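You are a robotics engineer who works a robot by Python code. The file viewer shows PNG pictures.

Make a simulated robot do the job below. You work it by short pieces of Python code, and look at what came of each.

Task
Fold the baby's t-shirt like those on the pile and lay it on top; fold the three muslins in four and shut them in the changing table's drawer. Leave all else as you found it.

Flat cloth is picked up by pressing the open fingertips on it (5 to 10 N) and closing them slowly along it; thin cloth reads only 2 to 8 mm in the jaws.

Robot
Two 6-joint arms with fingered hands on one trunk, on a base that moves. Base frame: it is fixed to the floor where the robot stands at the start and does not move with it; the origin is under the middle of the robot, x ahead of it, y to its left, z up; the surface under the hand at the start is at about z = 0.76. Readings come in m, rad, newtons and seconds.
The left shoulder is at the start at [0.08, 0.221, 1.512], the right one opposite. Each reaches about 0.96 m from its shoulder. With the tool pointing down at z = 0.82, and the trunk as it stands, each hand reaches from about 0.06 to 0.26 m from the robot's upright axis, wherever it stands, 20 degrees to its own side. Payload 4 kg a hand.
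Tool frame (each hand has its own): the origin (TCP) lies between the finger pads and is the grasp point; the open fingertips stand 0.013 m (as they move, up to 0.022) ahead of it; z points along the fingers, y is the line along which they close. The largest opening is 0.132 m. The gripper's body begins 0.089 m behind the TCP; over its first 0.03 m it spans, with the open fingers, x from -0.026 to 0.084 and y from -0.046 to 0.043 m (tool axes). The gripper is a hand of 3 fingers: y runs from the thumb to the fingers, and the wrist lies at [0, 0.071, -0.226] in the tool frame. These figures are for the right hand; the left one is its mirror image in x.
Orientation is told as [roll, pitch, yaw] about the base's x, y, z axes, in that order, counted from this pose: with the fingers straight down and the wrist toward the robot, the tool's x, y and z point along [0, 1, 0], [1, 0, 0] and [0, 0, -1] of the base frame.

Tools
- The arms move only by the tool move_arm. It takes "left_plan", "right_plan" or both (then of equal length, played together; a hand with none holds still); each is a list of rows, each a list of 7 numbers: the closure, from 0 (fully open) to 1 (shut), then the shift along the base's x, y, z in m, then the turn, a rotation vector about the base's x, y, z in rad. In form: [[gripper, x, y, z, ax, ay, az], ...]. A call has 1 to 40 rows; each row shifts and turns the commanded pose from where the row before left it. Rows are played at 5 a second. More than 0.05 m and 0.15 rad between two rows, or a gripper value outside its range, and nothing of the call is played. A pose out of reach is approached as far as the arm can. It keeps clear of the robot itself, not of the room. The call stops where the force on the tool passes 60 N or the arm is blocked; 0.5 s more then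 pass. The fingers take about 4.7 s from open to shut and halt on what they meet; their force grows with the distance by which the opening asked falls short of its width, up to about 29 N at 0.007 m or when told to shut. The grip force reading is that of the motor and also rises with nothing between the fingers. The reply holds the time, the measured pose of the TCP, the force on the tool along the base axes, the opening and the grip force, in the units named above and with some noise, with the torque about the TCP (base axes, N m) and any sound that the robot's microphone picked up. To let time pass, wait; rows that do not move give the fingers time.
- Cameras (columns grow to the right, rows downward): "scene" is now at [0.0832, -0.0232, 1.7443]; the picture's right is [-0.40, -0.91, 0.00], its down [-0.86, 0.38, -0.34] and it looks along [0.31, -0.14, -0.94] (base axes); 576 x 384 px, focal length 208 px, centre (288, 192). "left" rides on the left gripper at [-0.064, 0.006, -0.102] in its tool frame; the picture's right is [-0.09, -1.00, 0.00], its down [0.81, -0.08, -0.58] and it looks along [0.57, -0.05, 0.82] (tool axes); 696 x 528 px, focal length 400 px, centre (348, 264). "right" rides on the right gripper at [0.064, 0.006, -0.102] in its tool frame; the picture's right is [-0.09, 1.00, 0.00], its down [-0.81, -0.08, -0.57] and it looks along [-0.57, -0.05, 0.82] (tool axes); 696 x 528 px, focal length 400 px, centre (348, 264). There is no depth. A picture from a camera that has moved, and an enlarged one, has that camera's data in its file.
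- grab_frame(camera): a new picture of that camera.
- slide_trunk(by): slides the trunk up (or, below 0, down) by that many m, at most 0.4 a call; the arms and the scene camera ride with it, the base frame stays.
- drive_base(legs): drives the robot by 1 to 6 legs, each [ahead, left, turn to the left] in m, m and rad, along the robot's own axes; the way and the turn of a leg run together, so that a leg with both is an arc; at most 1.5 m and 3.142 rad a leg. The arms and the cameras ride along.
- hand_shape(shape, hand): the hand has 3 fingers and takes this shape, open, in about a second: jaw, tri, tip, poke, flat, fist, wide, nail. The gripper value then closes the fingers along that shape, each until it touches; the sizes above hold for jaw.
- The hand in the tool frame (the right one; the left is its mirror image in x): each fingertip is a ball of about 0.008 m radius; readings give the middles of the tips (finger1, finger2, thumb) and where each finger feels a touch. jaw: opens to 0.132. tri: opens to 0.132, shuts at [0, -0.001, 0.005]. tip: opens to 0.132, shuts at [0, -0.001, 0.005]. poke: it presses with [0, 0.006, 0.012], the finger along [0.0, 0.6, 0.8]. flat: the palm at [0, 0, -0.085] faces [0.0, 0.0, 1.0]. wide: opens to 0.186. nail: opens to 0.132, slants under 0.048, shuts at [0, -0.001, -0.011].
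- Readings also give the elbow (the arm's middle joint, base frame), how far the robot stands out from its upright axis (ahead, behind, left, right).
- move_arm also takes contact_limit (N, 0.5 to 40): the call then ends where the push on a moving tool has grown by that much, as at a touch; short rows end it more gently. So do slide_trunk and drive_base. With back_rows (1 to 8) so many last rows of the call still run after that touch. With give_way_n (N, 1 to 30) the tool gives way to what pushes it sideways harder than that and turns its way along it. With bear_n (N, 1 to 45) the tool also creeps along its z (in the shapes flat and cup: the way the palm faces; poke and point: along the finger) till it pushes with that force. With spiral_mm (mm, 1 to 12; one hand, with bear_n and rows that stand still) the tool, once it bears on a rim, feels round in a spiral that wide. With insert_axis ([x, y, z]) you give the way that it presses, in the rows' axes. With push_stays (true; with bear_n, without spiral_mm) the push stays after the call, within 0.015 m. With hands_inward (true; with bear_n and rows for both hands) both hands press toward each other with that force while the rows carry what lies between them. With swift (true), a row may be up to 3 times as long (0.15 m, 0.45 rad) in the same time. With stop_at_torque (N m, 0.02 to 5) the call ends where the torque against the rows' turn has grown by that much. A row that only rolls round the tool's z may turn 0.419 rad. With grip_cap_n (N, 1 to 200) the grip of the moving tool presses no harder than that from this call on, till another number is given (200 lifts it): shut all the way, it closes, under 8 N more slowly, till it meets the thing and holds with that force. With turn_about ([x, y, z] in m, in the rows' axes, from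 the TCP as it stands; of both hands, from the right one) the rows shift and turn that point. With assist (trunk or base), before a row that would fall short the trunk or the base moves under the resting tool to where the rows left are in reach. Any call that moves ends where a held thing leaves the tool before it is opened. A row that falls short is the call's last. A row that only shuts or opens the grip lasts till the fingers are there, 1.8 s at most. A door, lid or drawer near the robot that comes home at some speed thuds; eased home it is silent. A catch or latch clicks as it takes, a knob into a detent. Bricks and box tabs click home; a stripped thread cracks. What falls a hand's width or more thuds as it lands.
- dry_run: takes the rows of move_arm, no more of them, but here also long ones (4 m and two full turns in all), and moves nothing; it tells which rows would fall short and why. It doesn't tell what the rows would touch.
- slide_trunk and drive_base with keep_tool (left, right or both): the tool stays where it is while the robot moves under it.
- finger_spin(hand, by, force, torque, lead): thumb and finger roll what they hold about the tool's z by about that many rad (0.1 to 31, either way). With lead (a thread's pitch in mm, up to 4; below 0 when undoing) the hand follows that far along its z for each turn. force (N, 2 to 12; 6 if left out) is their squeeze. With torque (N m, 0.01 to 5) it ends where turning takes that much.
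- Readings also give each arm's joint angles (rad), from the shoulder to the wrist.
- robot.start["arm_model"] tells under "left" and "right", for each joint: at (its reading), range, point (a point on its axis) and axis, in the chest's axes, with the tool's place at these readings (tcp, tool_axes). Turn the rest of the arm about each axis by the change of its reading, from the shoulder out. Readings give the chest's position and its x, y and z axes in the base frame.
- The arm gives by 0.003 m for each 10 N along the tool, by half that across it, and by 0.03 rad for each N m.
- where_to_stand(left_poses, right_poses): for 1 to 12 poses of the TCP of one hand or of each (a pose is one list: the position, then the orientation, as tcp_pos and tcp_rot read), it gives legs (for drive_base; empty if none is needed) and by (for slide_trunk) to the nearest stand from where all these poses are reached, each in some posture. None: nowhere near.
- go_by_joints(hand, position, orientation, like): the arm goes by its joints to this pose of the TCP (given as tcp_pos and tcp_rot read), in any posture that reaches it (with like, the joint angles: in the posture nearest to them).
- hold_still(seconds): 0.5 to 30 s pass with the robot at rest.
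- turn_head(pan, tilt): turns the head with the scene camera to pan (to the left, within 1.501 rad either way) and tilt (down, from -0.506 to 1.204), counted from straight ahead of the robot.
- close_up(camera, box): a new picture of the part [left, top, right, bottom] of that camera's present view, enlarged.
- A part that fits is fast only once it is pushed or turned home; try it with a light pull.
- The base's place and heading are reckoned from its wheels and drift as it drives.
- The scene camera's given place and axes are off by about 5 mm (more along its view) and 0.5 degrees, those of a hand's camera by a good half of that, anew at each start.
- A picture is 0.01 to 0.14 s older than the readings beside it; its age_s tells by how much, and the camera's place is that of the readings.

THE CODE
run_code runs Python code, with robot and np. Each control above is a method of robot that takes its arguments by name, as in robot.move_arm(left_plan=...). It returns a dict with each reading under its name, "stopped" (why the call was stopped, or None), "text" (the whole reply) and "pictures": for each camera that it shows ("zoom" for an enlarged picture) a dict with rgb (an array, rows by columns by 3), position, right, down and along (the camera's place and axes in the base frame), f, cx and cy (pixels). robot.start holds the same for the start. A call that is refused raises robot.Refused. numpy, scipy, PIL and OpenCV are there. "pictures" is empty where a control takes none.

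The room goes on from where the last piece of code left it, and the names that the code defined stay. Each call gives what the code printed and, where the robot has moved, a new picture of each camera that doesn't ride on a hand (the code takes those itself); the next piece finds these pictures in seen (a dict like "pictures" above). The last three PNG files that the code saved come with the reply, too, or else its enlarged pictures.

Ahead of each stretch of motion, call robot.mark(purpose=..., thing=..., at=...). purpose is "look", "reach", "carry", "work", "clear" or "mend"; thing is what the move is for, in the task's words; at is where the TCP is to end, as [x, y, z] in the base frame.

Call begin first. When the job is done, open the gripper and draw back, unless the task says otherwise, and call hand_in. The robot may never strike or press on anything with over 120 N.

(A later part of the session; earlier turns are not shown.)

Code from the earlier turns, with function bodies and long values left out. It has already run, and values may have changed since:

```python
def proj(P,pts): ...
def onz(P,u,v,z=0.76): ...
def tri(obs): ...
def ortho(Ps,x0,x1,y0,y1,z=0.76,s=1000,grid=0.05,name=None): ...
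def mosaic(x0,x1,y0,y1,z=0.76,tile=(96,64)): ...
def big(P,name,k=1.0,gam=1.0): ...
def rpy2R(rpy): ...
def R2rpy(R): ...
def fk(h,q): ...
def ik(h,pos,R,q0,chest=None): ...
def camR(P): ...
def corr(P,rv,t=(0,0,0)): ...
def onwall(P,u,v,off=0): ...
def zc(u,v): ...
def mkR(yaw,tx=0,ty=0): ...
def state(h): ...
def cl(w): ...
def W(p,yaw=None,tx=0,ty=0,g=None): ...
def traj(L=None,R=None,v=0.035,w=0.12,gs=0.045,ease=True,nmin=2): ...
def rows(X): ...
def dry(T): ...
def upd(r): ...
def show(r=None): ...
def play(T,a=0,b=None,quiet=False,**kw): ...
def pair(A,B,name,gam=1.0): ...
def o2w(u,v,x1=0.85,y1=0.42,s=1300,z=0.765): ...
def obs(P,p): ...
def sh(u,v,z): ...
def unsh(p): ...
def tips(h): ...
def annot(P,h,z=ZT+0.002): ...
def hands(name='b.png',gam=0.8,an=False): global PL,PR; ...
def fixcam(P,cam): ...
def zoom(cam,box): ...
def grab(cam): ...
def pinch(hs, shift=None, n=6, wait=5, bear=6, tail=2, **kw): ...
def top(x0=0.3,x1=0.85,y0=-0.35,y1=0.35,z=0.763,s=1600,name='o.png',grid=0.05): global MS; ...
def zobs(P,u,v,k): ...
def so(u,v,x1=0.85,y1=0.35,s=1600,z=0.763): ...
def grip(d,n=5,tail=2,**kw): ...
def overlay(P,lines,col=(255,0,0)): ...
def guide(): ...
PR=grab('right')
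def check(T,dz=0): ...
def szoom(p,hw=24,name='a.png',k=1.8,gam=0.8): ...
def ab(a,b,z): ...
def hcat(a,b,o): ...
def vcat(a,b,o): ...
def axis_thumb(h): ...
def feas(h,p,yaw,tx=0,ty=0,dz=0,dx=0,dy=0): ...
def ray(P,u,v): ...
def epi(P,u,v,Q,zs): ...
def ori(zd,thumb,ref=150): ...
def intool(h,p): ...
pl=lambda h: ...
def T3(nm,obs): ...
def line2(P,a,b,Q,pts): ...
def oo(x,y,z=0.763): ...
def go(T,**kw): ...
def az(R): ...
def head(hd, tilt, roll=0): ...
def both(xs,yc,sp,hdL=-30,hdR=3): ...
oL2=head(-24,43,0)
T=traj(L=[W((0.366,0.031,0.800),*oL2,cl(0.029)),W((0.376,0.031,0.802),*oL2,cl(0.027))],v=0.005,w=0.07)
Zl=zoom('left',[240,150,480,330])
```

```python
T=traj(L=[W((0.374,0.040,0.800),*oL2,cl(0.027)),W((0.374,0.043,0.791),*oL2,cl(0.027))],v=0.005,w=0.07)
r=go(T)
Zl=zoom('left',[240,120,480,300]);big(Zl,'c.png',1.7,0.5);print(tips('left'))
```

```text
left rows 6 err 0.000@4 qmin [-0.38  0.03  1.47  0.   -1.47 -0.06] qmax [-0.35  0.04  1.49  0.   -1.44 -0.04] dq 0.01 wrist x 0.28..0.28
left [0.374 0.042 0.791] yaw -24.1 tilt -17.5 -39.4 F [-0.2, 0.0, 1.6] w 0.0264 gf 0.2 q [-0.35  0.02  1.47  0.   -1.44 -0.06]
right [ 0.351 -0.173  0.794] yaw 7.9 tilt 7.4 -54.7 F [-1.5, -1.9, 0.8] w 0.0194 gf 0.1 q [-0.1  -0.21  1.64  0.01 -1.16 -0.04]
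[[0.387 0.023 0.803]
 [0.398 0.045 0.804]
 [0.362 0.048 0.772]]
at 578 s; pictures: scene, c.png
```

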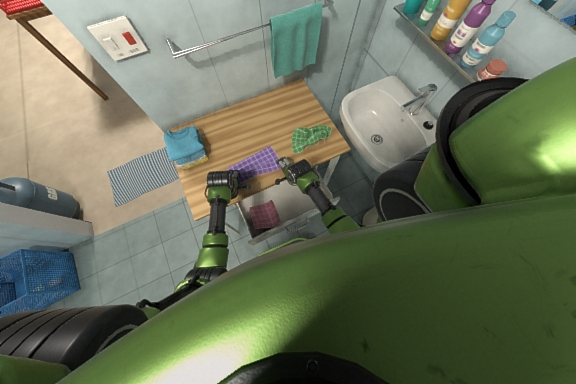

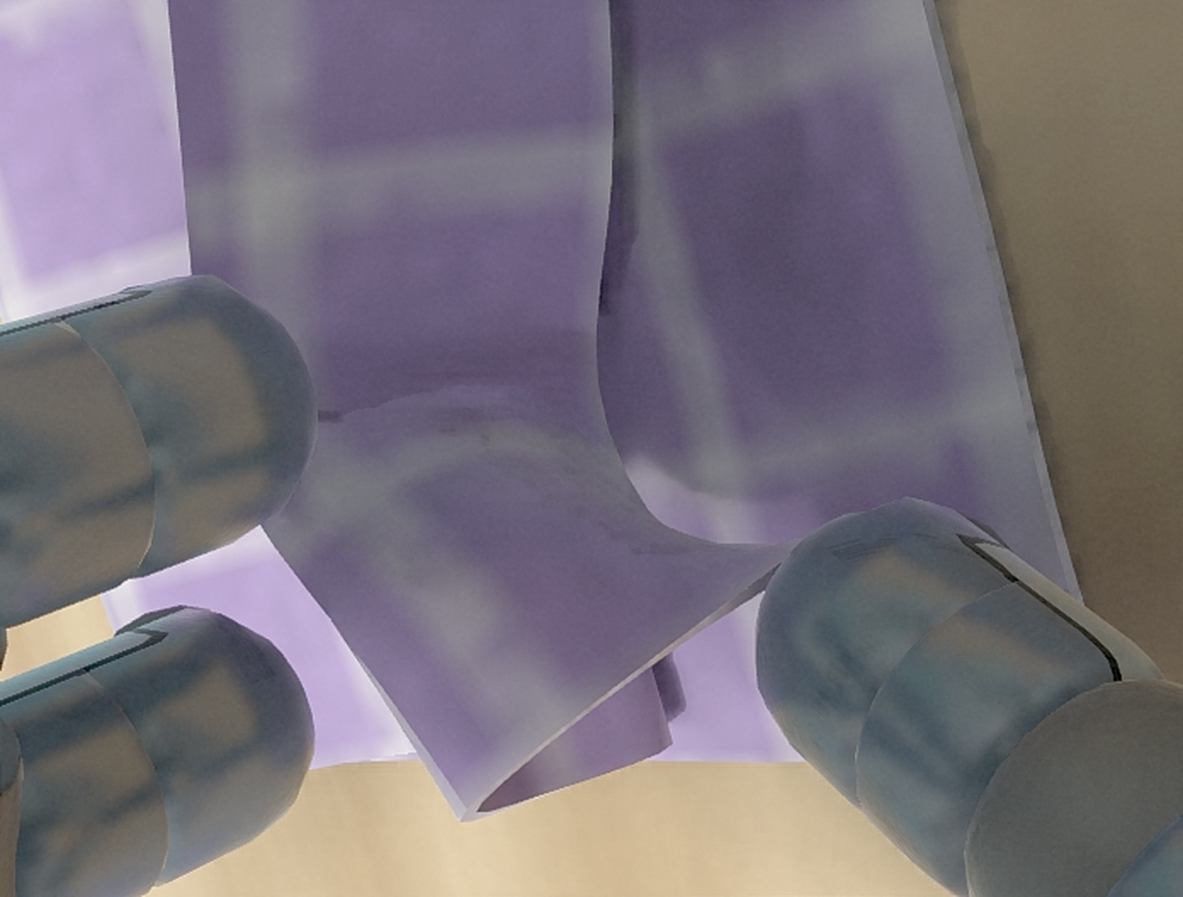

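```python
L=[W((0.362,0.044,0.797),*oL2),W((0.345,0.046,0.798),*oL2),W((0.332,0.047,0.797),*oL2)]
R=[W((0.355,-0.172,0.825),20,7,-48,cl(0.04)),W((0.41,-0.145,0.84),65,3,-18,cl(0.065)),W((0.452,-0.115,0.808),98,0,0,cl(0.075))]
T=traj(L=L,R=R,v=0.03,w=0.13);check(T);dry(T)
robot.mark(purpose='mend',thing='purple muslin',at=[0.452,-0.115,0.778])
r=go(T)
hands('b.png',an=True)
Zl=zoom('left',[200,100,500,325]);big(Zl,'c.png',1.5,0.5);print(tips('left'),tips('right'))
top(0.25,0.62,-0.28,0.15,z=0.765,s=2400,name='o.png')
```

```text
left rows 18 err 0.000@3 qmin [-0.38 -0.08  1.47  0.   -1.47 -0.06] qmax [-0.36  0.03  1.6   0.   -1.44 -0.03] dq 0.02 wrist x 0.24..0.28
right rows 18 err 0.000@14 qmin [-0.33 -0.21  0.81 -0.68 -1.78 -1.3 ] qmax [-0.1   0.55  1.73  0.01 -1.16 -0.04] dq 0.12 wrist x 0.21..0.44
every row is in reach
left fingertips at the last pose, as now bent (base frame): [[0.345, 0.028, 0.808], [0.355, 0.05, 0.808], [0.319, 0.053, 0.778]]
right fingertips at the last pose, as now bent (base frame): [[0.438, -0.099, 0.803], [0.462, -0.095, 0.803], [0.455, -0.134, 0.804]]
left rows 18 err 0.000@3 qmin [-0.38 -0.08  1.47  0.   -1.47 -0.06] qmax [-0.36  0.03  1.6   0.   -1.44 -0.03] dq 0.02 wrist x 0.24..0.28
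right rows 18 err 0.000@14 qmin [-0.33 -0.21  0.81 -0.68 -1.78 -1.3 ] qmax [-0.1   0.55  1.73  0.01 -1.16 -0.04] dq 0.12 wrist x 0.21..0.44
left [0.332 0.047 0.797] yaw -23.9 tilt -17.6 -38.9 F [-0.2, 0.2, 1.6] w 0.0264 gf 0.1 q [-0.38 -0.09  1.61  0.   -1.48 -0.04]
right [ 0.451 -0.115  0.808] yaw 97.8 tilt -0.0 0.3 F [-0.3, -0.1, 0.6] w 0.0745 gf 0.0 q [-0.33  0.54  0.83 -0.68 -1.54 -1.3 ]
[[0.344 0.028 0.808]
 [0.356 0.05  0.809]
 [0.319 0.053 0.778]] [[ 0.433 -0.072  0.802]
 [ 0.457 -0.069  0.803]
 [ 0.458 -0.161  0.803]]
at 583 s; pictures: scene, b.png, c.png, o.png
```

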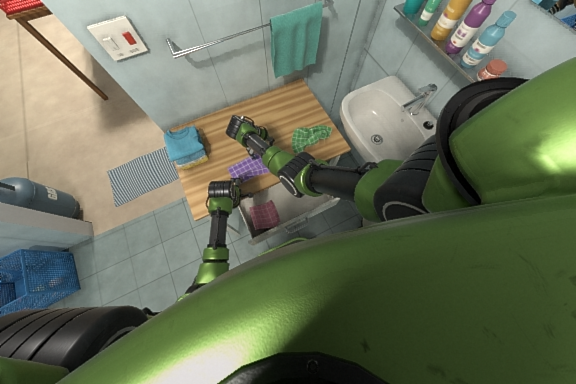

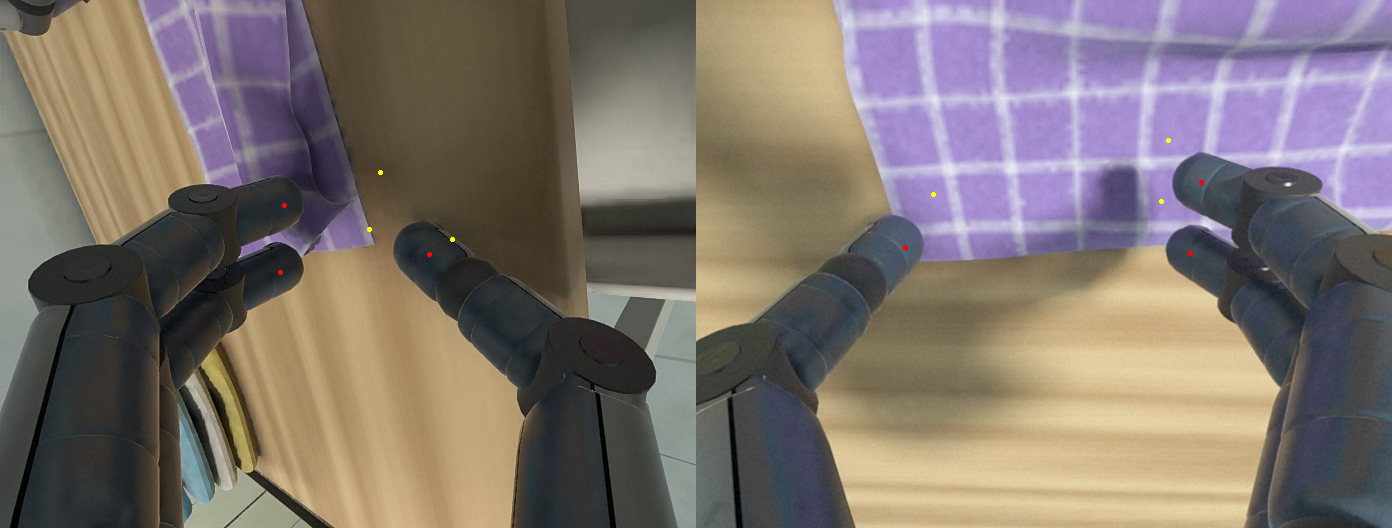

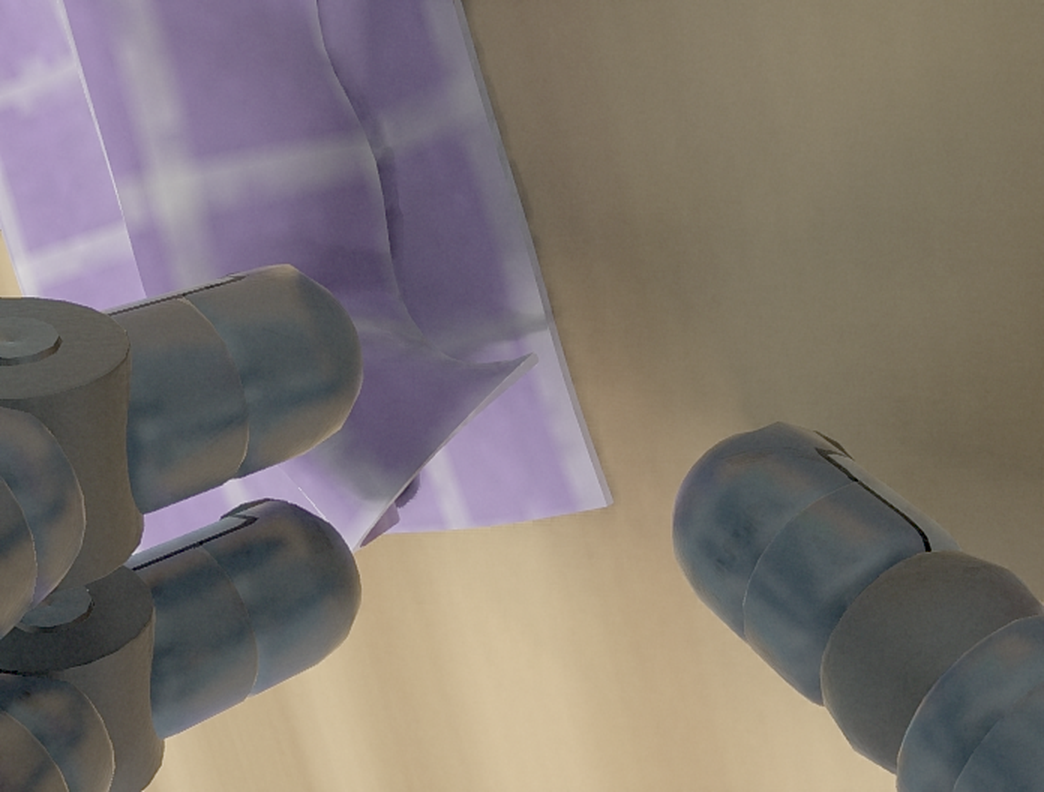

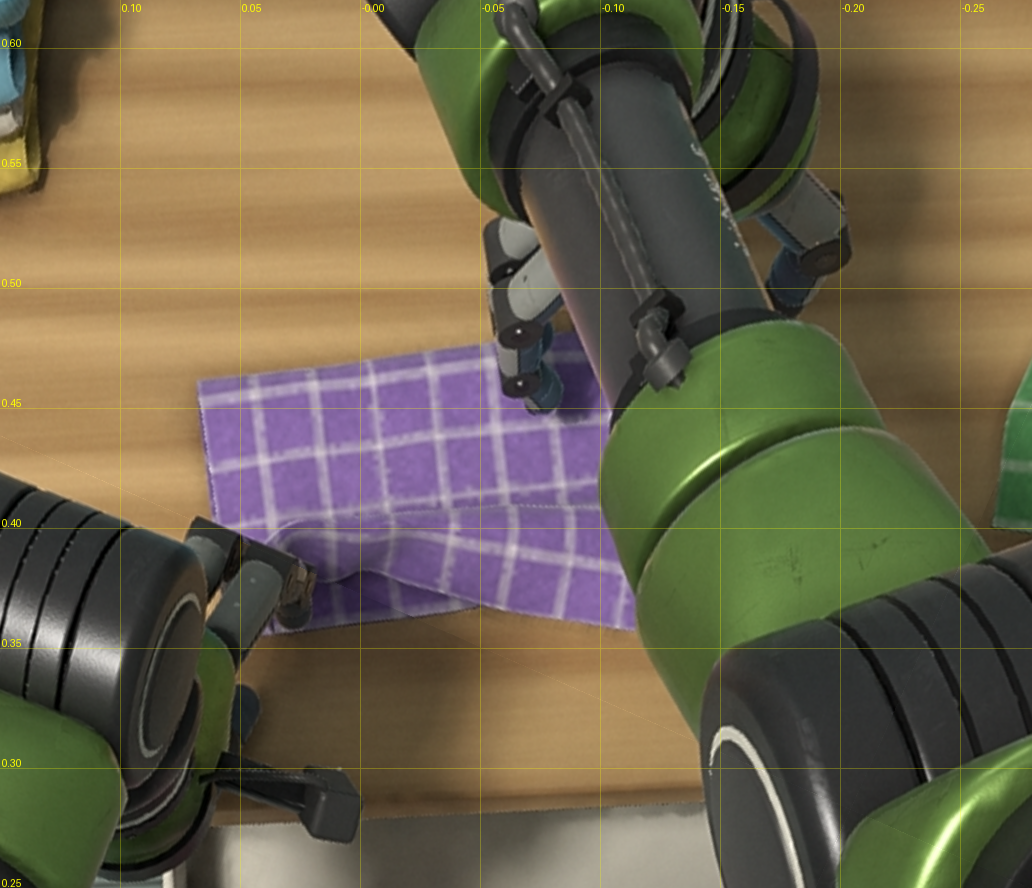

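```python
T=traj(R=[W((0.452,-0.115,0.772),98,0,0)],v=0.007,ease=False)
r=go(T,contact_limit=3.5)
z=state('right')[2]
T=traj(R=[W((0.412,-0.128,z),86,0,0),W((0.372,-0.134,z),75,0,0)],v=0.013,w=0.07)
robot.mark(purpose='mend',thing='purple muslin',at=[0.372,-0.134,z])
r=go(T,bear_n=4)
hands('b.png',an=False)
top(0.2,0.55,-0.28,0.15,z=0.765,s=2400,name='o.png')
```

```text
right rows 6 err 0.000@3 qmin [-0.33  0.55  0.56 -0.7  -1.53 -1.3 ] qmax [-0.33  0.63  0.81 -0.68 -1.39 -1.18] dq 0.05 wrist x 0.44..0.44
STOPPED stopped in row 6 (right hand): the force on the tool changed by as much as was asked; the commanded pose now lies on the row's line, as far along as the tool got
left [0.332 0.047 0.796] yaw -23.9 tilt -17.6 -38.9 F [0.0, -0.3, 1.5] w 0.0264 gf 0.0 q [-0.38 -0.09  1.61  0.01 -1.48 -0.04]
right [ 0.453 -0.115  0.776] yaw 98.2 tilt 0.2 -0.3 F [0.2, 0.1, 1.3] w 0.0748 gf 0.0 q [-0.33  0.6   0.63 -0.69 -1.42 -1.21]
right rows 9 err 0.000@4 qmin [-0.33  0.37  0.61 -0.69 -1.77 -1.2 ] qmax [-0.32  0.61  1.01 -0.58 -1.41 -0.99] dq 0.06 wrist x 0.39..0.44
left [0.332 0.047 0.797] yaw -23.9 tilt -17.6 -38.9 F [0.3, -0.1, 1.9] w 0.0264 gf 0.1 q [-0.38 -0.09  1.61  0.01 -1.48 -0.04]
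right [ 0.372 -0.134  0.775] yaw 74.9 tilt 0.2 -0.1 F [2.0, 0.4, 3.3] w 0.0737 gf 0.1 q [-0.32  0.36  1.01 -0.58 -1.77 -0.99]
at 587 s; pictures: scene, b.png, o.png
```

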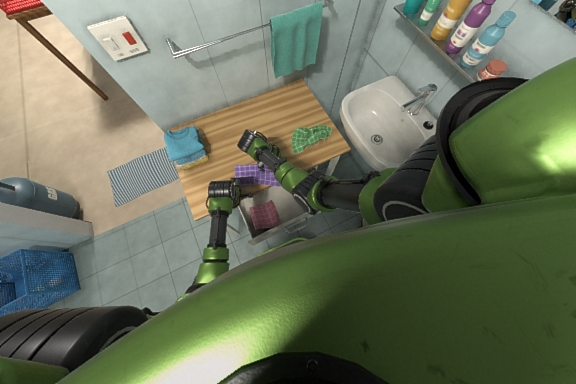

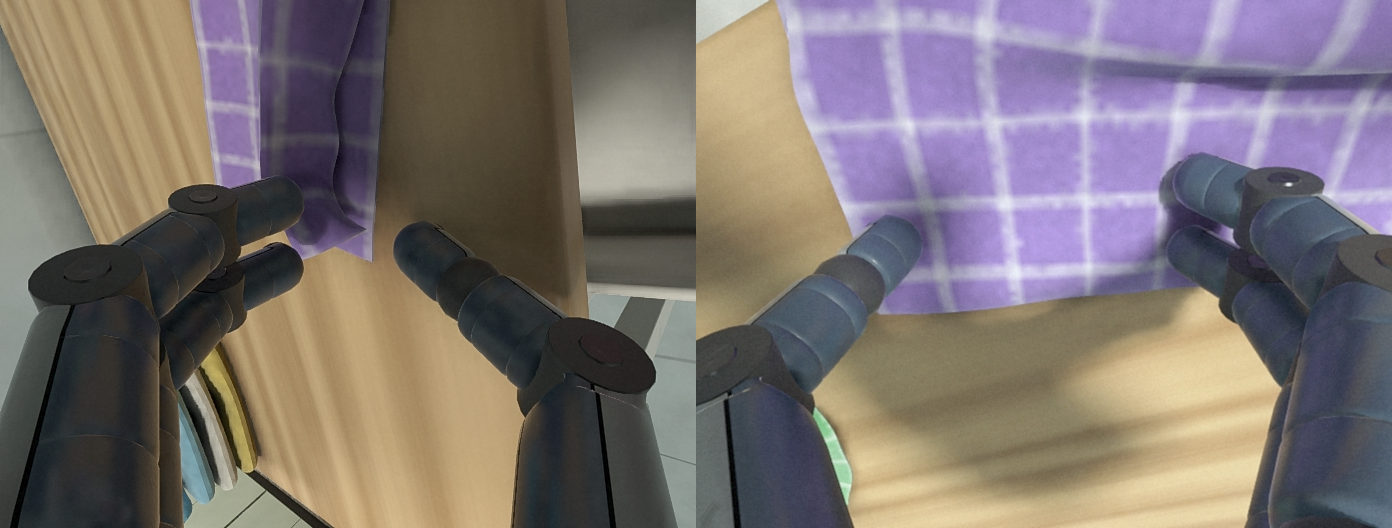

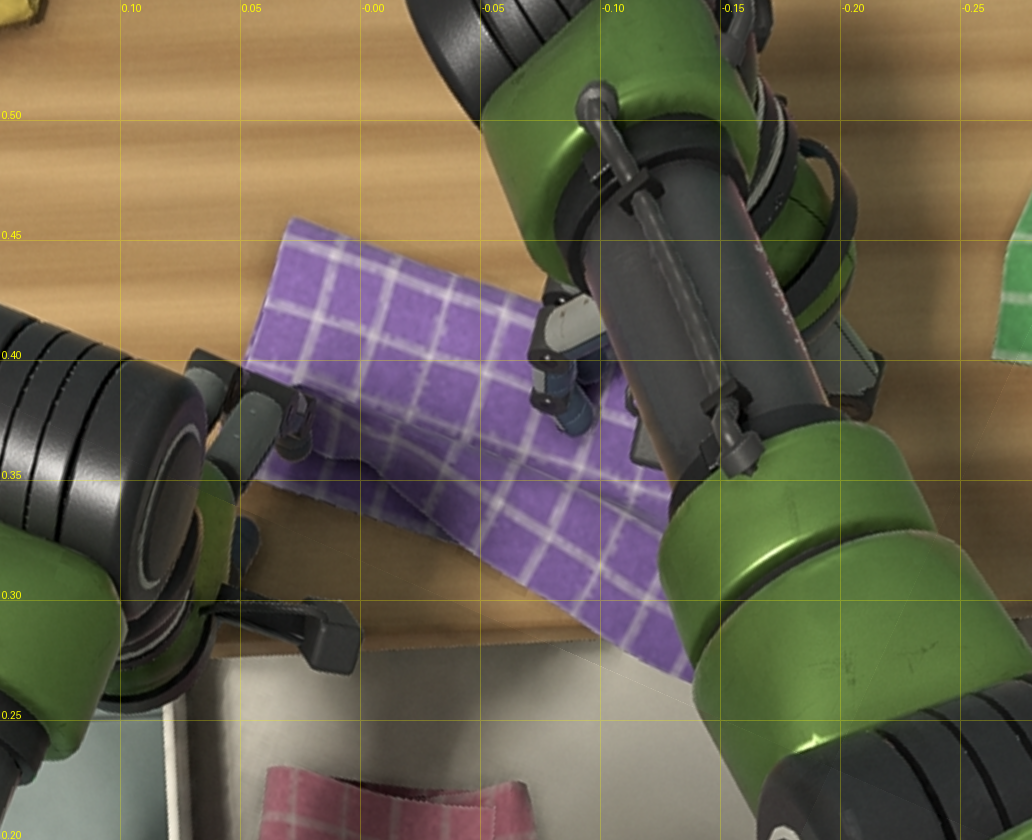

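```python
T=traj(R=[W((0.368,-0.134,0.805),72,0,-6),W((0.30,-0.14,0.825),40,0,-35,cl(0.07)),W((0.215,-0.14,0.768),-8,-9,-64,cl(0.066))],v=0.03,w=0.13)
robot.mark(purpose='mend',thing='purple muslin',at=[0.215,-0.14,0.768])
r=go(T)
hands('b.png',an=False)
top(0.2,0.55,-0.28,0.15,z=0.765,s=2400,name='o.png')
```

```text
right rows 17 err 0.000@11 qmin [-0.7  -0.48  1.   -0.59 -1.84 -0.99] qmax [-0.32  0.37  1.83 -0.3  -0.93  1.04] dq 0.17 wrist x 0.04..0.39
left [0.332 0.047 0.797] yaw -23.9 tilt -17.6 -38.9 F [0.4, -0.1, 1.3] w 0.0264 gf 0.0 q [-0.38 -0.09  1.61  0.01 -1.48 -0.04]
right [ 0.214 -0.141  0.766] yaw -8.1 tilt -8.8 -63.4 F [-0.7, -2.7, 1.7] w 0.0661 gf 0.0 q [-0.7  -0.48  1.67 -0.38 -0.93  1.03]
at 592 s; pictures: scene, b.png, o.png
```

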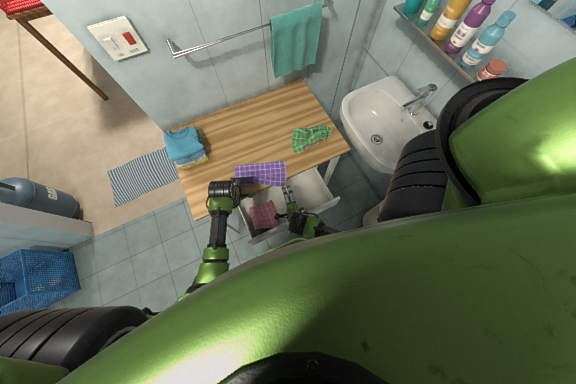

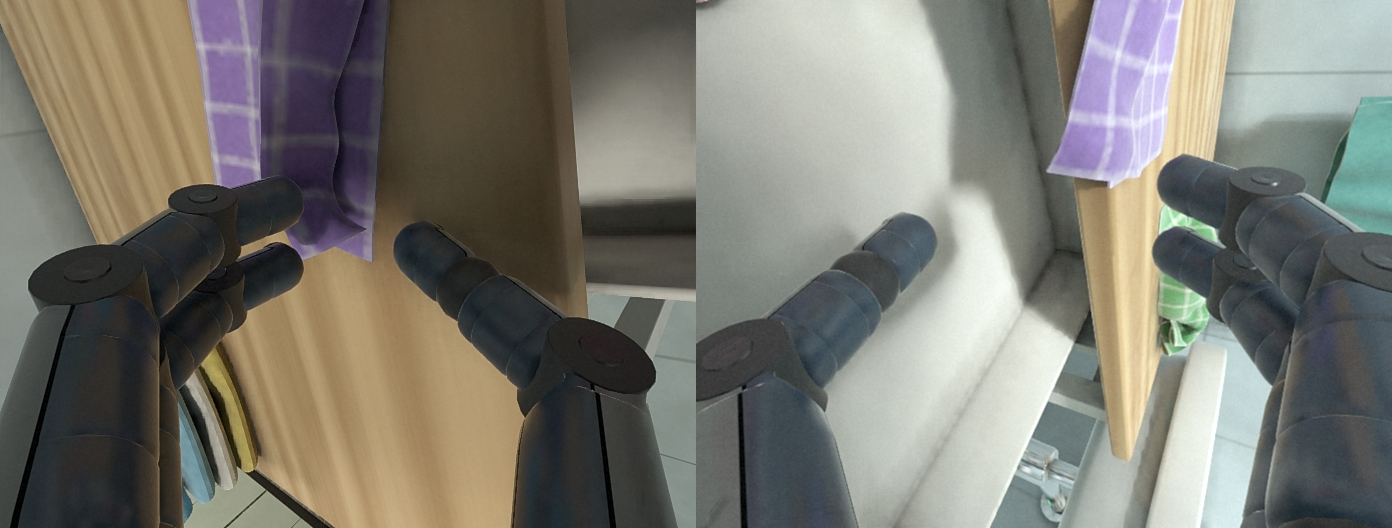

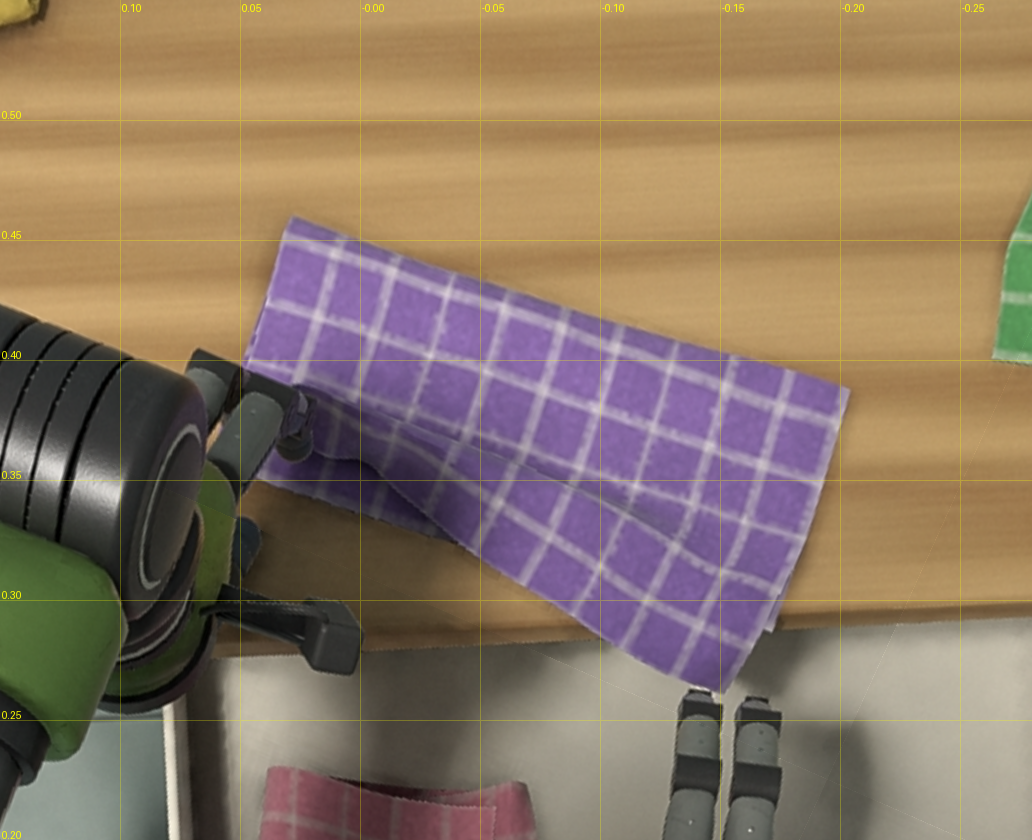

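```python
Ct=T3('tip',[(PR,351,172),oo(0.2605,-0.152,0.765)])
Cx=T3('cross',[(PR,1102-696,131),oo(0.289,-0.141,0.765)])
oR2=head(-8,64,0)
L=[W((0.333,0.066,0.80),*head(-36,44,0),cl(0.032)),W((0.338,0.082,0.80),*head(-48,45,0),cl(0.036))]
R=[W((0.262,-0.142,0.762),*oR2,cl(0.052)),W((0.290,-0.145,0.762),*oR2,cl(0.048))]
T=traj(L=L,R=R,v=0.014,w=0.08)
robot.mark(purpose='mend',thing='purple muslin',at=[0.276,-0.144,0.762])
r=go(T)
hands('b.png',an=False);print(tips('left'),tips('right'))
Zl=zoom('left',[200,60,500,285]);big(Zl,'c.png',1.5,0.5)
Z=szoom((0.37,0.03,0.78),hw=14,name='a.png',k=2,gam=0.5)
```

```text
tip [ 0.272 -0.156  0.736] [0. 0.]
cross [ 0.292 -0.143  0.756] [0.002 0.002]
left rows 9 err 0.000@0 qmin [-0.38 -0.1   1.59  0.01 -1.48 -0.68] qmax [-0.16 -0.07  1.62  0.05 -1.45 -0.04] dq 0.09 wrist x 0.24..0.26
right rows 9 err 0.000@0 qmin [-0.69 -0.48  1.55 -0.38 -0.93  0.75] qmax [-0.46 -0.32  1.67 -0.3  -0.9   1.02] dq 0.05 wrist x 0.04..0.12
left [0.338 0.082 0.8  ] yaw -48.2 tilt -33.5 -30.1 F [-0.8, 1.3, 2.3] w 0.0336 gf 0.1 q [-0.16 -0.08  1.6   0.05 -1.45 -0.68]
right [ 0.29  -0.145  0.762] yaw -8.0 tilt -9.0 -63.8 F [-1.0, -2.7, 1.2] w 0.049 gf 0.0 q [-0.47 -0.33  1.55 -0.31 -0.89  0.76]
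[[0.344 0.057 0.815]
 [0.361 0.073 0.814]
 [0.327 0.094 0.778]] [[ 0.31  -0.137  0.79 ]
 [ 0.307 -0.16   0.79 ]
 [ 0.279 -0.144  0.73 ]]
at 594 s; pictures: scene, b.png, c.png, a.png
```

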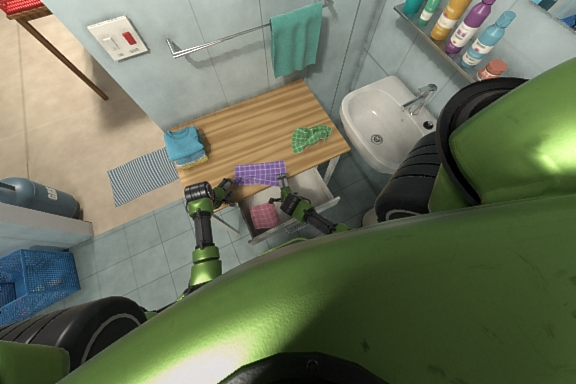

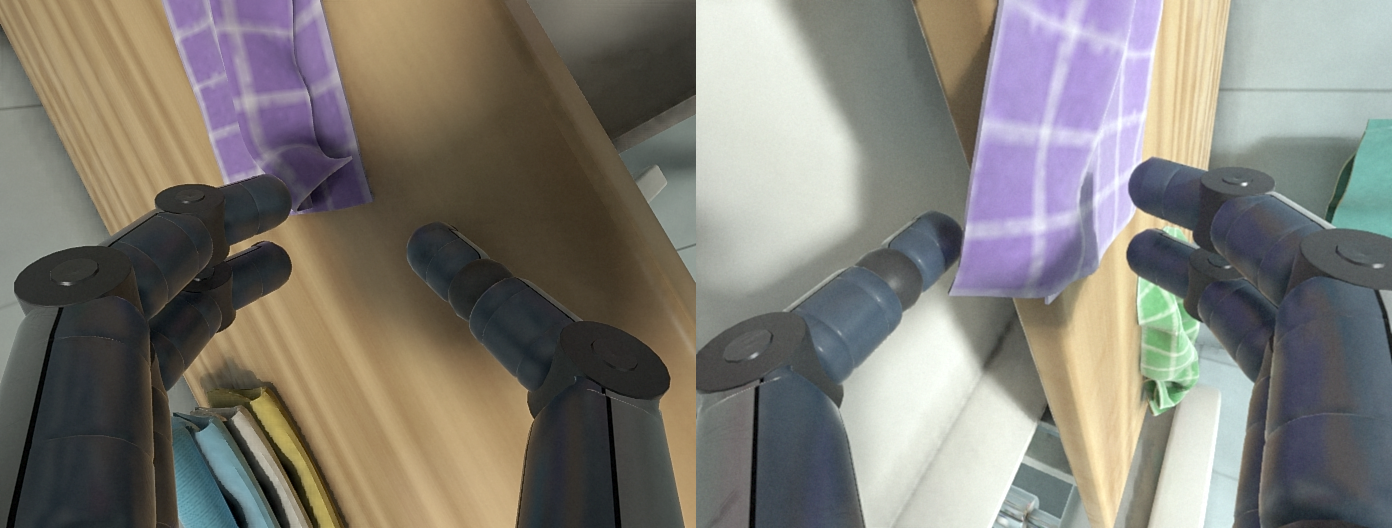

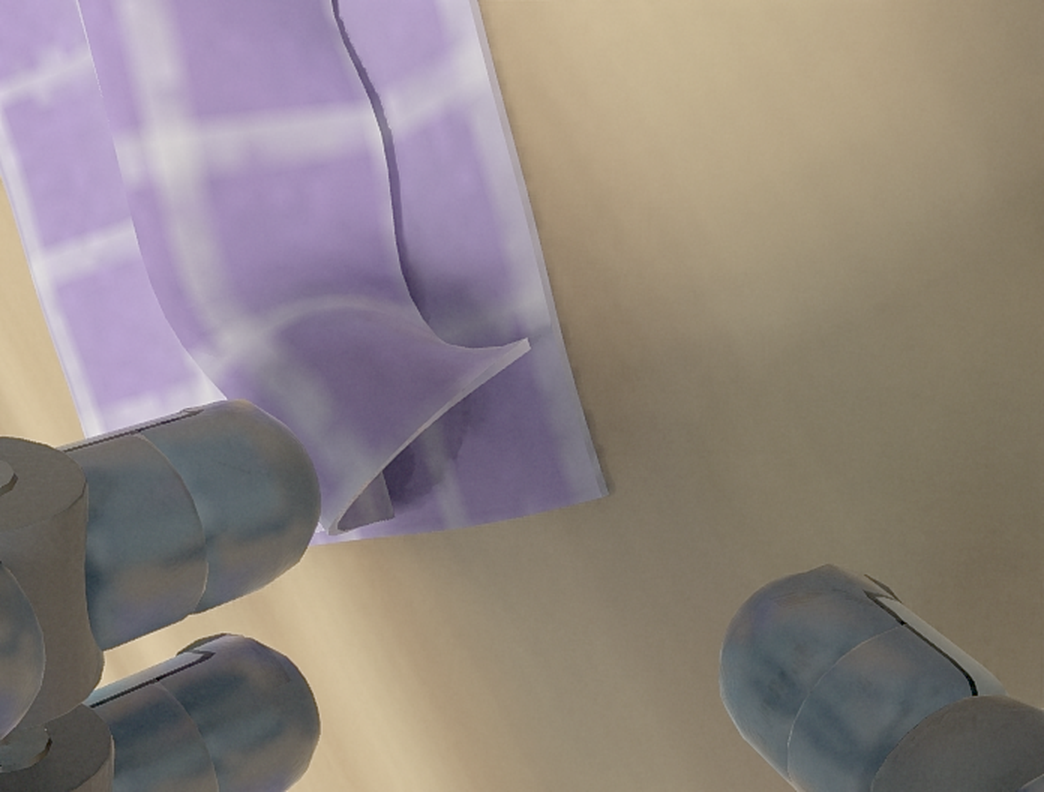

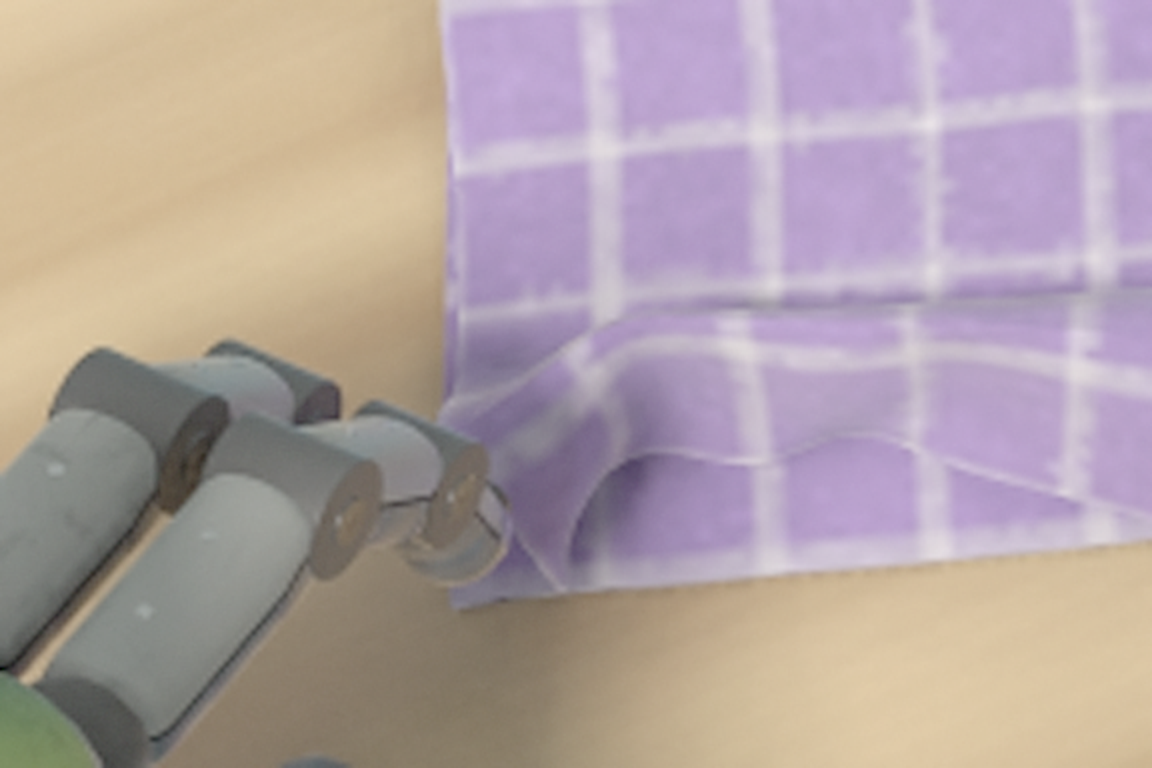

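```python
t0=T3('tip',[zobs(Zl,528,345,1.5),zobs(Z,565,592,2)])
t1=T3('side loop',[zobs(Zl,333,528,1.5),zobs(Z,445,418,2)])
t2=T3('cross',[zobs(Zl,232,345,1.5),zobs(Z,590,385,2)])
t3=T3('hem1',[zobs(Zl,412,303,1.5),zobs(Z,625,465,2)])
t4=T3('side1',[zobs(Zl,372,475,1.5),zobs(Z,495,485,2)])
t5=T3('bottom corner',[zobs(Zl,606,493,1.5),zobs(Z,455,608,2)])
```

```text
tip [0.351 0.047 0.769] [0.001 0.001]
side loop [0.375 0.053 0.786] [0.001 0.001]
cross [0.37  0.031 0.79 ] [0.001 0.001]
hem1 [0.368 0.032 0.765] [0.001 0.001]
side1 [0.363 0.051 0.786] [0.002 0.002]
bottom corner [0.358 0.063 0.761] [0.001 0.001]
at 594 s; pictures: none, as the robot has not moved
```

```python
oL3=head(-62,45,0)
L=[W((0.358,0.072,0.796),*oL3,cl(0.028)),W((0.369,0.056,0.7925),*oL3,cl(0.028)),W((0.373,0.044,0.792),*oL3,cl(0.028)),W((0.375,0.034,0.792),*oL3,cl(0.028))]
R=[W((0.297,-0.144,0.755),*oR2,cl(0.048)),W((0.290,-0.143,0.763),*oR2,cl(0.032)),W((0.284,-0.143,0.767),*oR2,cl(0.014)),W((0.282,-0.143,0.767),*oR2,1.0)]
T=traj(L=L,R=R,v=0.007,w=0.07,gs=0.04)
for h in T:T[h]=np.vstack([T[h],T[h][-1]])
robot.mark(purpose='mend',thing='purple muslin',at=[0.282,-0.143,0.767])
r=go(T)
hands('b.png',an=False);print(tips('left'),tips('right'))
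Zl=zoom('left',[220,120,500,330]);big(Zl,'c.png',1.5,0.5)
```

```text
left rows 17 err 0.000@9 qmin [-0.21 -0.07  1.36  0.05 -1.46 -0.96] qmax [-0.12  0.11  1.59  0.07 -1.42 -0.68] dq 0.08 wrist x 0.26..0.32
right rows 17 err 0.000@2 qmin [-0.49 -0.34  1.51 -0.3  -0.92  0.74] qmax [-0.45 -0.3   1.58 -0.3  -0.88  0.77] dq 0.02 wrist x 0.11..0.13
left [0.375 0.034 0.792] yaw -61.8 tilt -39.4 -21.0 F [-1.0, 2.3, 2.2] w 0.0273 gf 0.0 q [-0.21  0.11  1.37  0.06 -1.42 -0.87]
right [ 0.281 -0.143  0.768] yaw -8.0 tilt -8.8 -63.3 F [-3.8, -3.4, 3.3] w 0.0 gf 11.9 q [-0.5  -0.35  1.59 -0.3  -0.92  0.78]
[[0.374 0.012 0.804]
 [0.394 0.023 0.804]
 [0.369 0.047 0.773]] [[ 0.291 -0.132  0.771]
 [ 0.287 -0.155  0.77 ]
 [ 0.283 -0.143  0.76 ]]
at 598 s; pictures: scene, b.png, c.png
```

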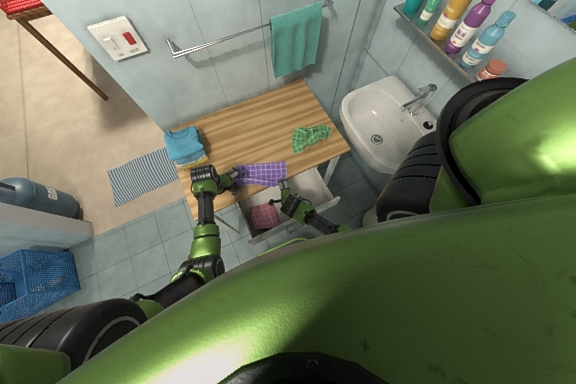

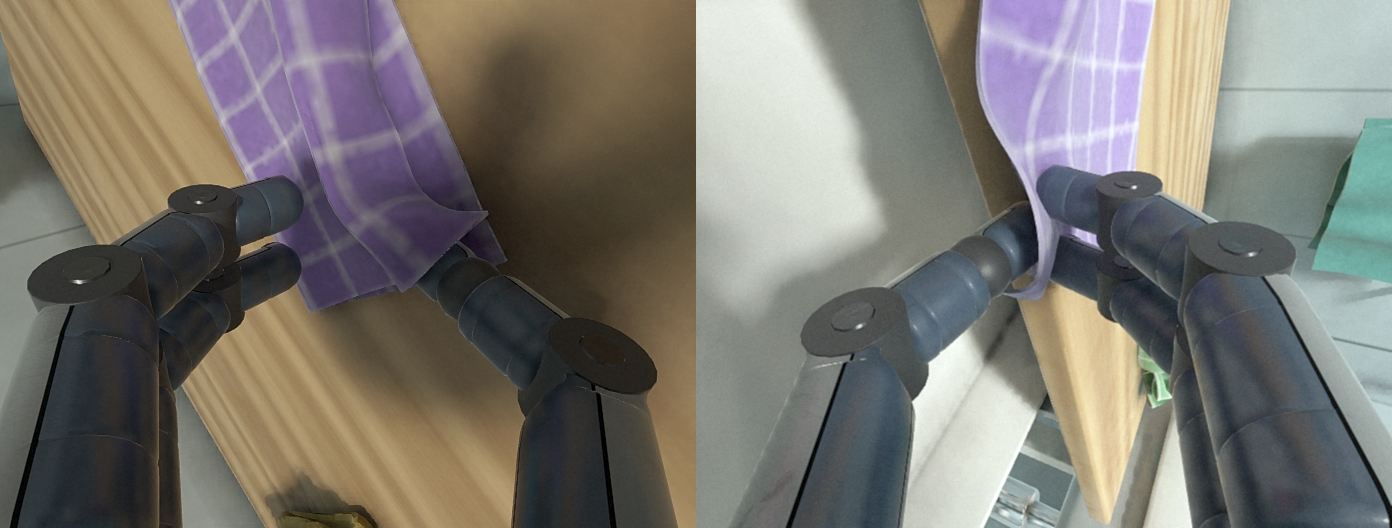

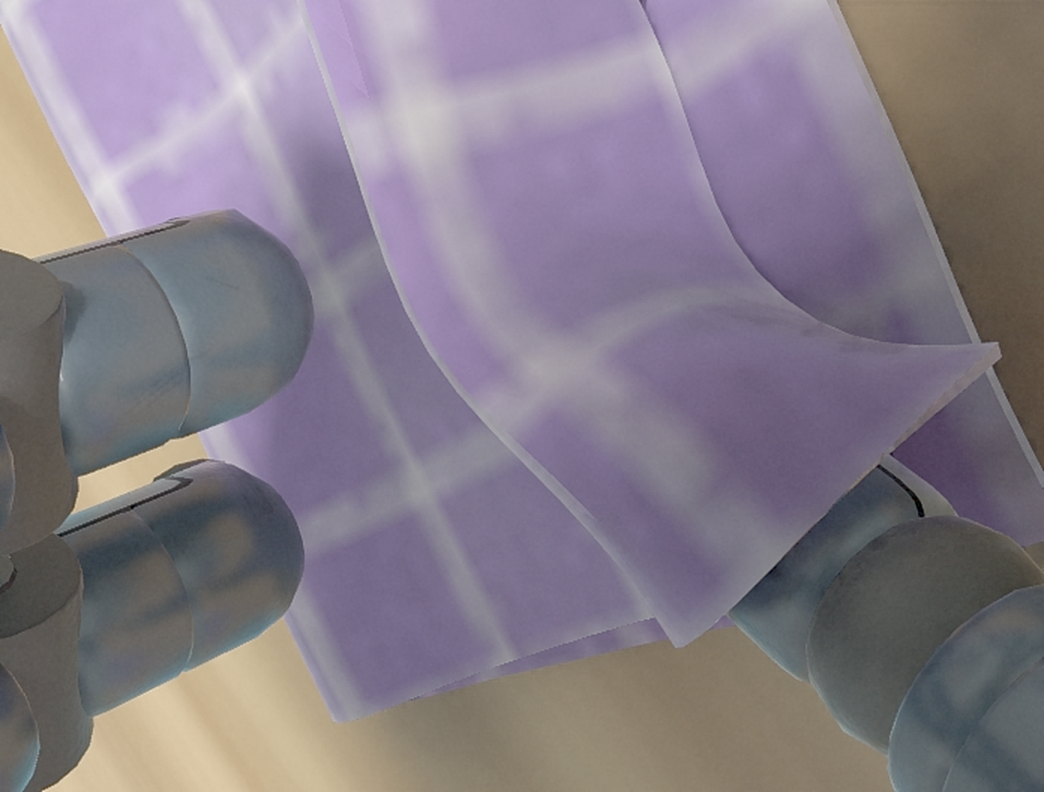

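```python
L=[W((0.370,0.036,0.793),*oL3,cl(0.012)),W((0.367,0.037,0.794),*oL3,1.0)]
R=[W((0.279,-0.143,0.775),*oR2),W((0.281,-0.143,0.786),*oR2)]
T=traj(L=L,R=R,v=0.007,w=0.07,gs=0.04)
for h in T:T[h]=np.vstack([T[h],T[h][-1],T[h][-1]])
r=go(T)
hands('b.png',an=False);print(tips('left'),tips('right'))
top(0.2,0.55,-0.28,0.15,z=0.765,s=2400,name='o.png')
```

```text
left rows 10 err 0.000@0 qmin [-0.21  0.09  1.36  0.06 -1.43 -0.88] qmax [-0.21  0.11  1.4   0.07 -1.42 -0.87] dq 0.01 wrist x 0.32..0.32
right rows 10 err 0.000@4 qmin [-0.49 -0.37  1.59 -0.3  -0.97  0.75] qmax [-0.49 -0.35  1.66 -0.29 -0.92  0.77] dq 0.01 wrist x 0.11..0.11
left [0.368 0.037 0.793] yaw -61.9 tilt -39.7 -21.4 F [-0.8, 1.8, 2.5] w 0.0 gf 12.2 q [-0.21  0.08  1.4   0.07 -1.42 -0.87]
right [ 0.282 -0.143  0.785] yaw -8.0 tilt -8.8 -63.3 F [-1.0, -2.4, 0.6] w 0.0 gf 5.5 q [-0.49 -0.36  1.66 -0.29 -0.97  0.76]
[[0.361 0.024 0.79 ]
 [0.382 0.036 0.793]
 [0.367 0.038 0.784]] [[ 0.292 -0.132  0.788]
 [ 0.288 -0.156  0.787]
 [ 0.285 -0.143  0.777]]
at 601 s; pictures: scene, b.png, o.png
```

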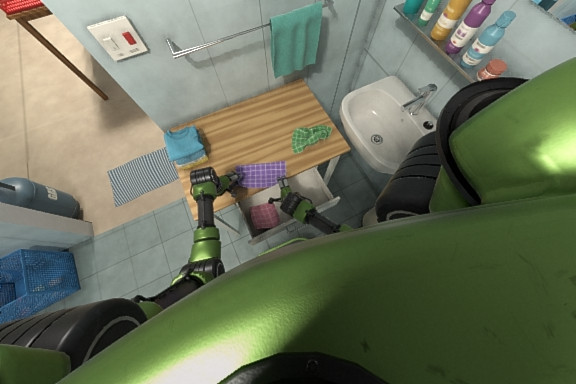

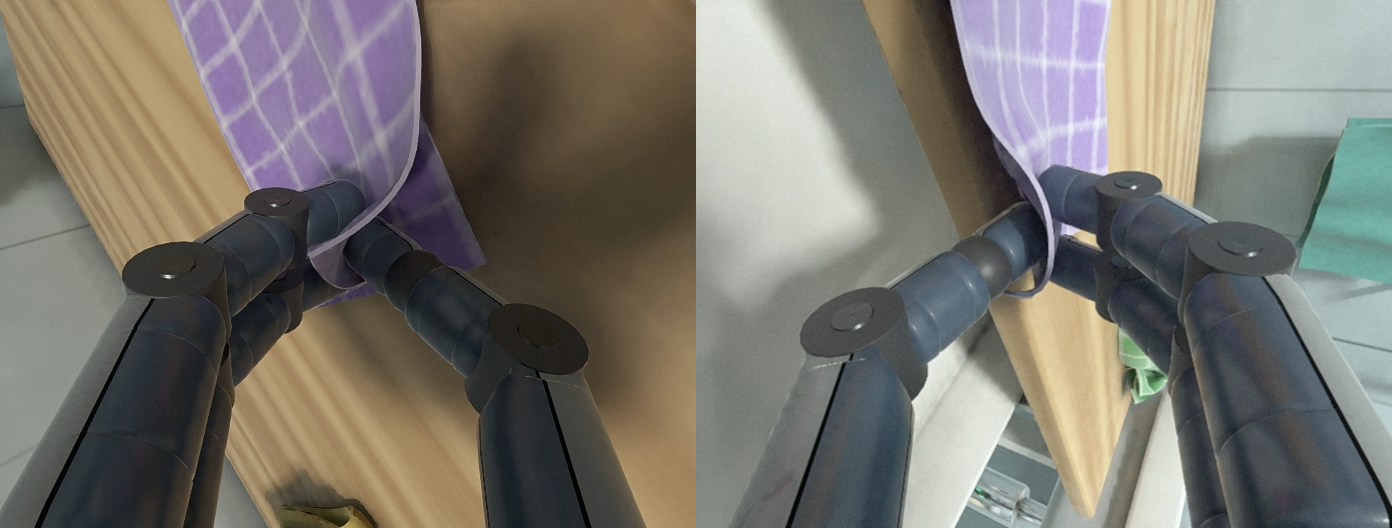

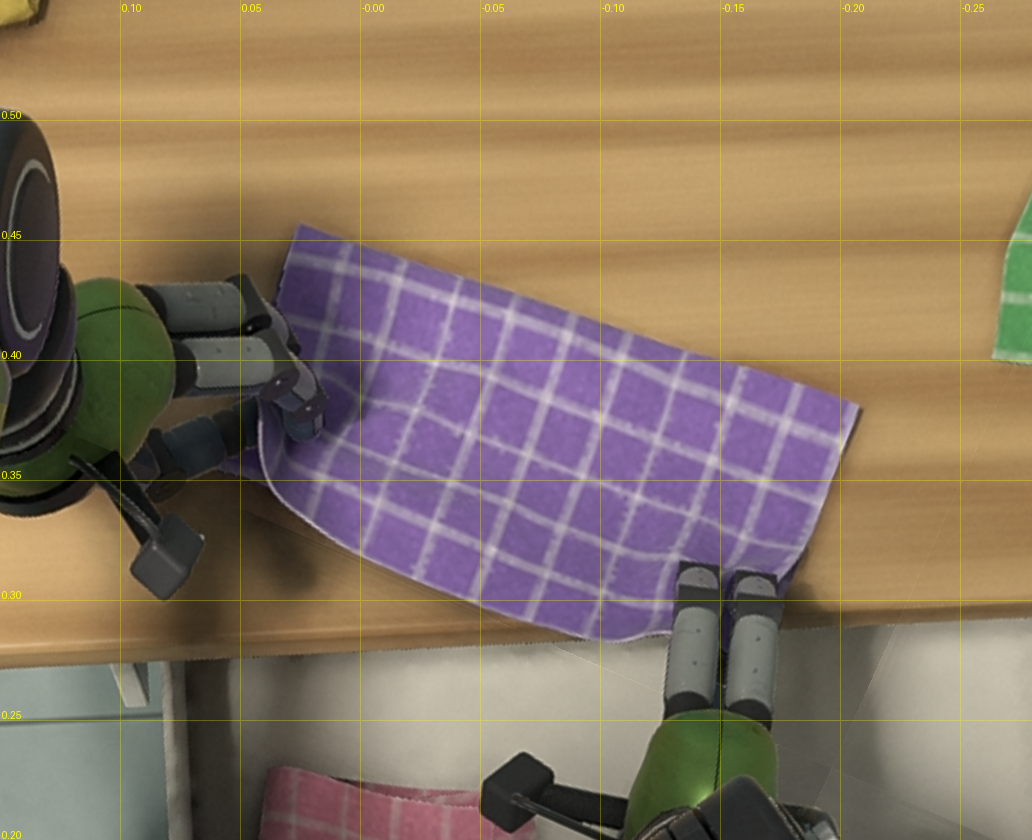

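```python
M=np.array([0.319,-0.0575]);e1=np.array([0.956,-0.292]);e2=np.array([0.292,0.956])
def fr(pts,tL=0.104,tR=-0.097,hL=-50,hR=-15):
    L=[];R=[]
    for s,h,tilt in pts:
        L.append(W((*(M+s*e1+tL*e2),0.763+h),*head(hL,tilt,0)));R.append(W((*(M+s*e1+tR*e2),0.763+h),*head(hR,tilt,0)))
    return L,R
L,R=fr([(0.05,0.072,50),(0.108,0.104,48),(0.155,0.098,47),(0.177,0.07,47)])
T=traj(L=L,R=R,v=0.018,w=0.1)
robot.mark(purpose='mend',thing='purple muslin',at=list(R[-1][:3]))
r=go(T)
hands('b.png',an=False)
top(0.22,0.62,-0.30,0.13,z=0.763,s=2400,name='o.png')
```

```text
left rows 15 err 0.000@14 qmin [-0.26  0.05  0.91  0.07 -1.52 -0.87] qmax [-0.21  0.5   1.5   0.11 -1.31 -0.62] dq 0.10 wrist x 0.31..0.44
right rows 15 err 0.000@3 qmin [-0.49 -0.36  1.43 -0.29 -1.57  0.38] qmax [-0.12  0.14  1.77 -0.04 -0.97  0.75] dq 0.12 wrist x 0.11..0.35
left [ 0.518 -0.01   0.833] yaw -50.1 tilt -36.5 -29.9 F [-0.9, 1.3, 3.1] w 0.0 gf 12.5 q [-0.26  0.49  0.93  0.08 -1.32 -0.64]
right [ 0.46  -0.202  0.833] yaw -14.8 tilt -12.3 -45.3 F [0.2, -1.7, 1.2] w 0.0 gf 5.6 q [-0.12  0.14  1.44 -0.05 -1.46  0.38]
at 604 s; pictures: scene, b.png, o.png
```

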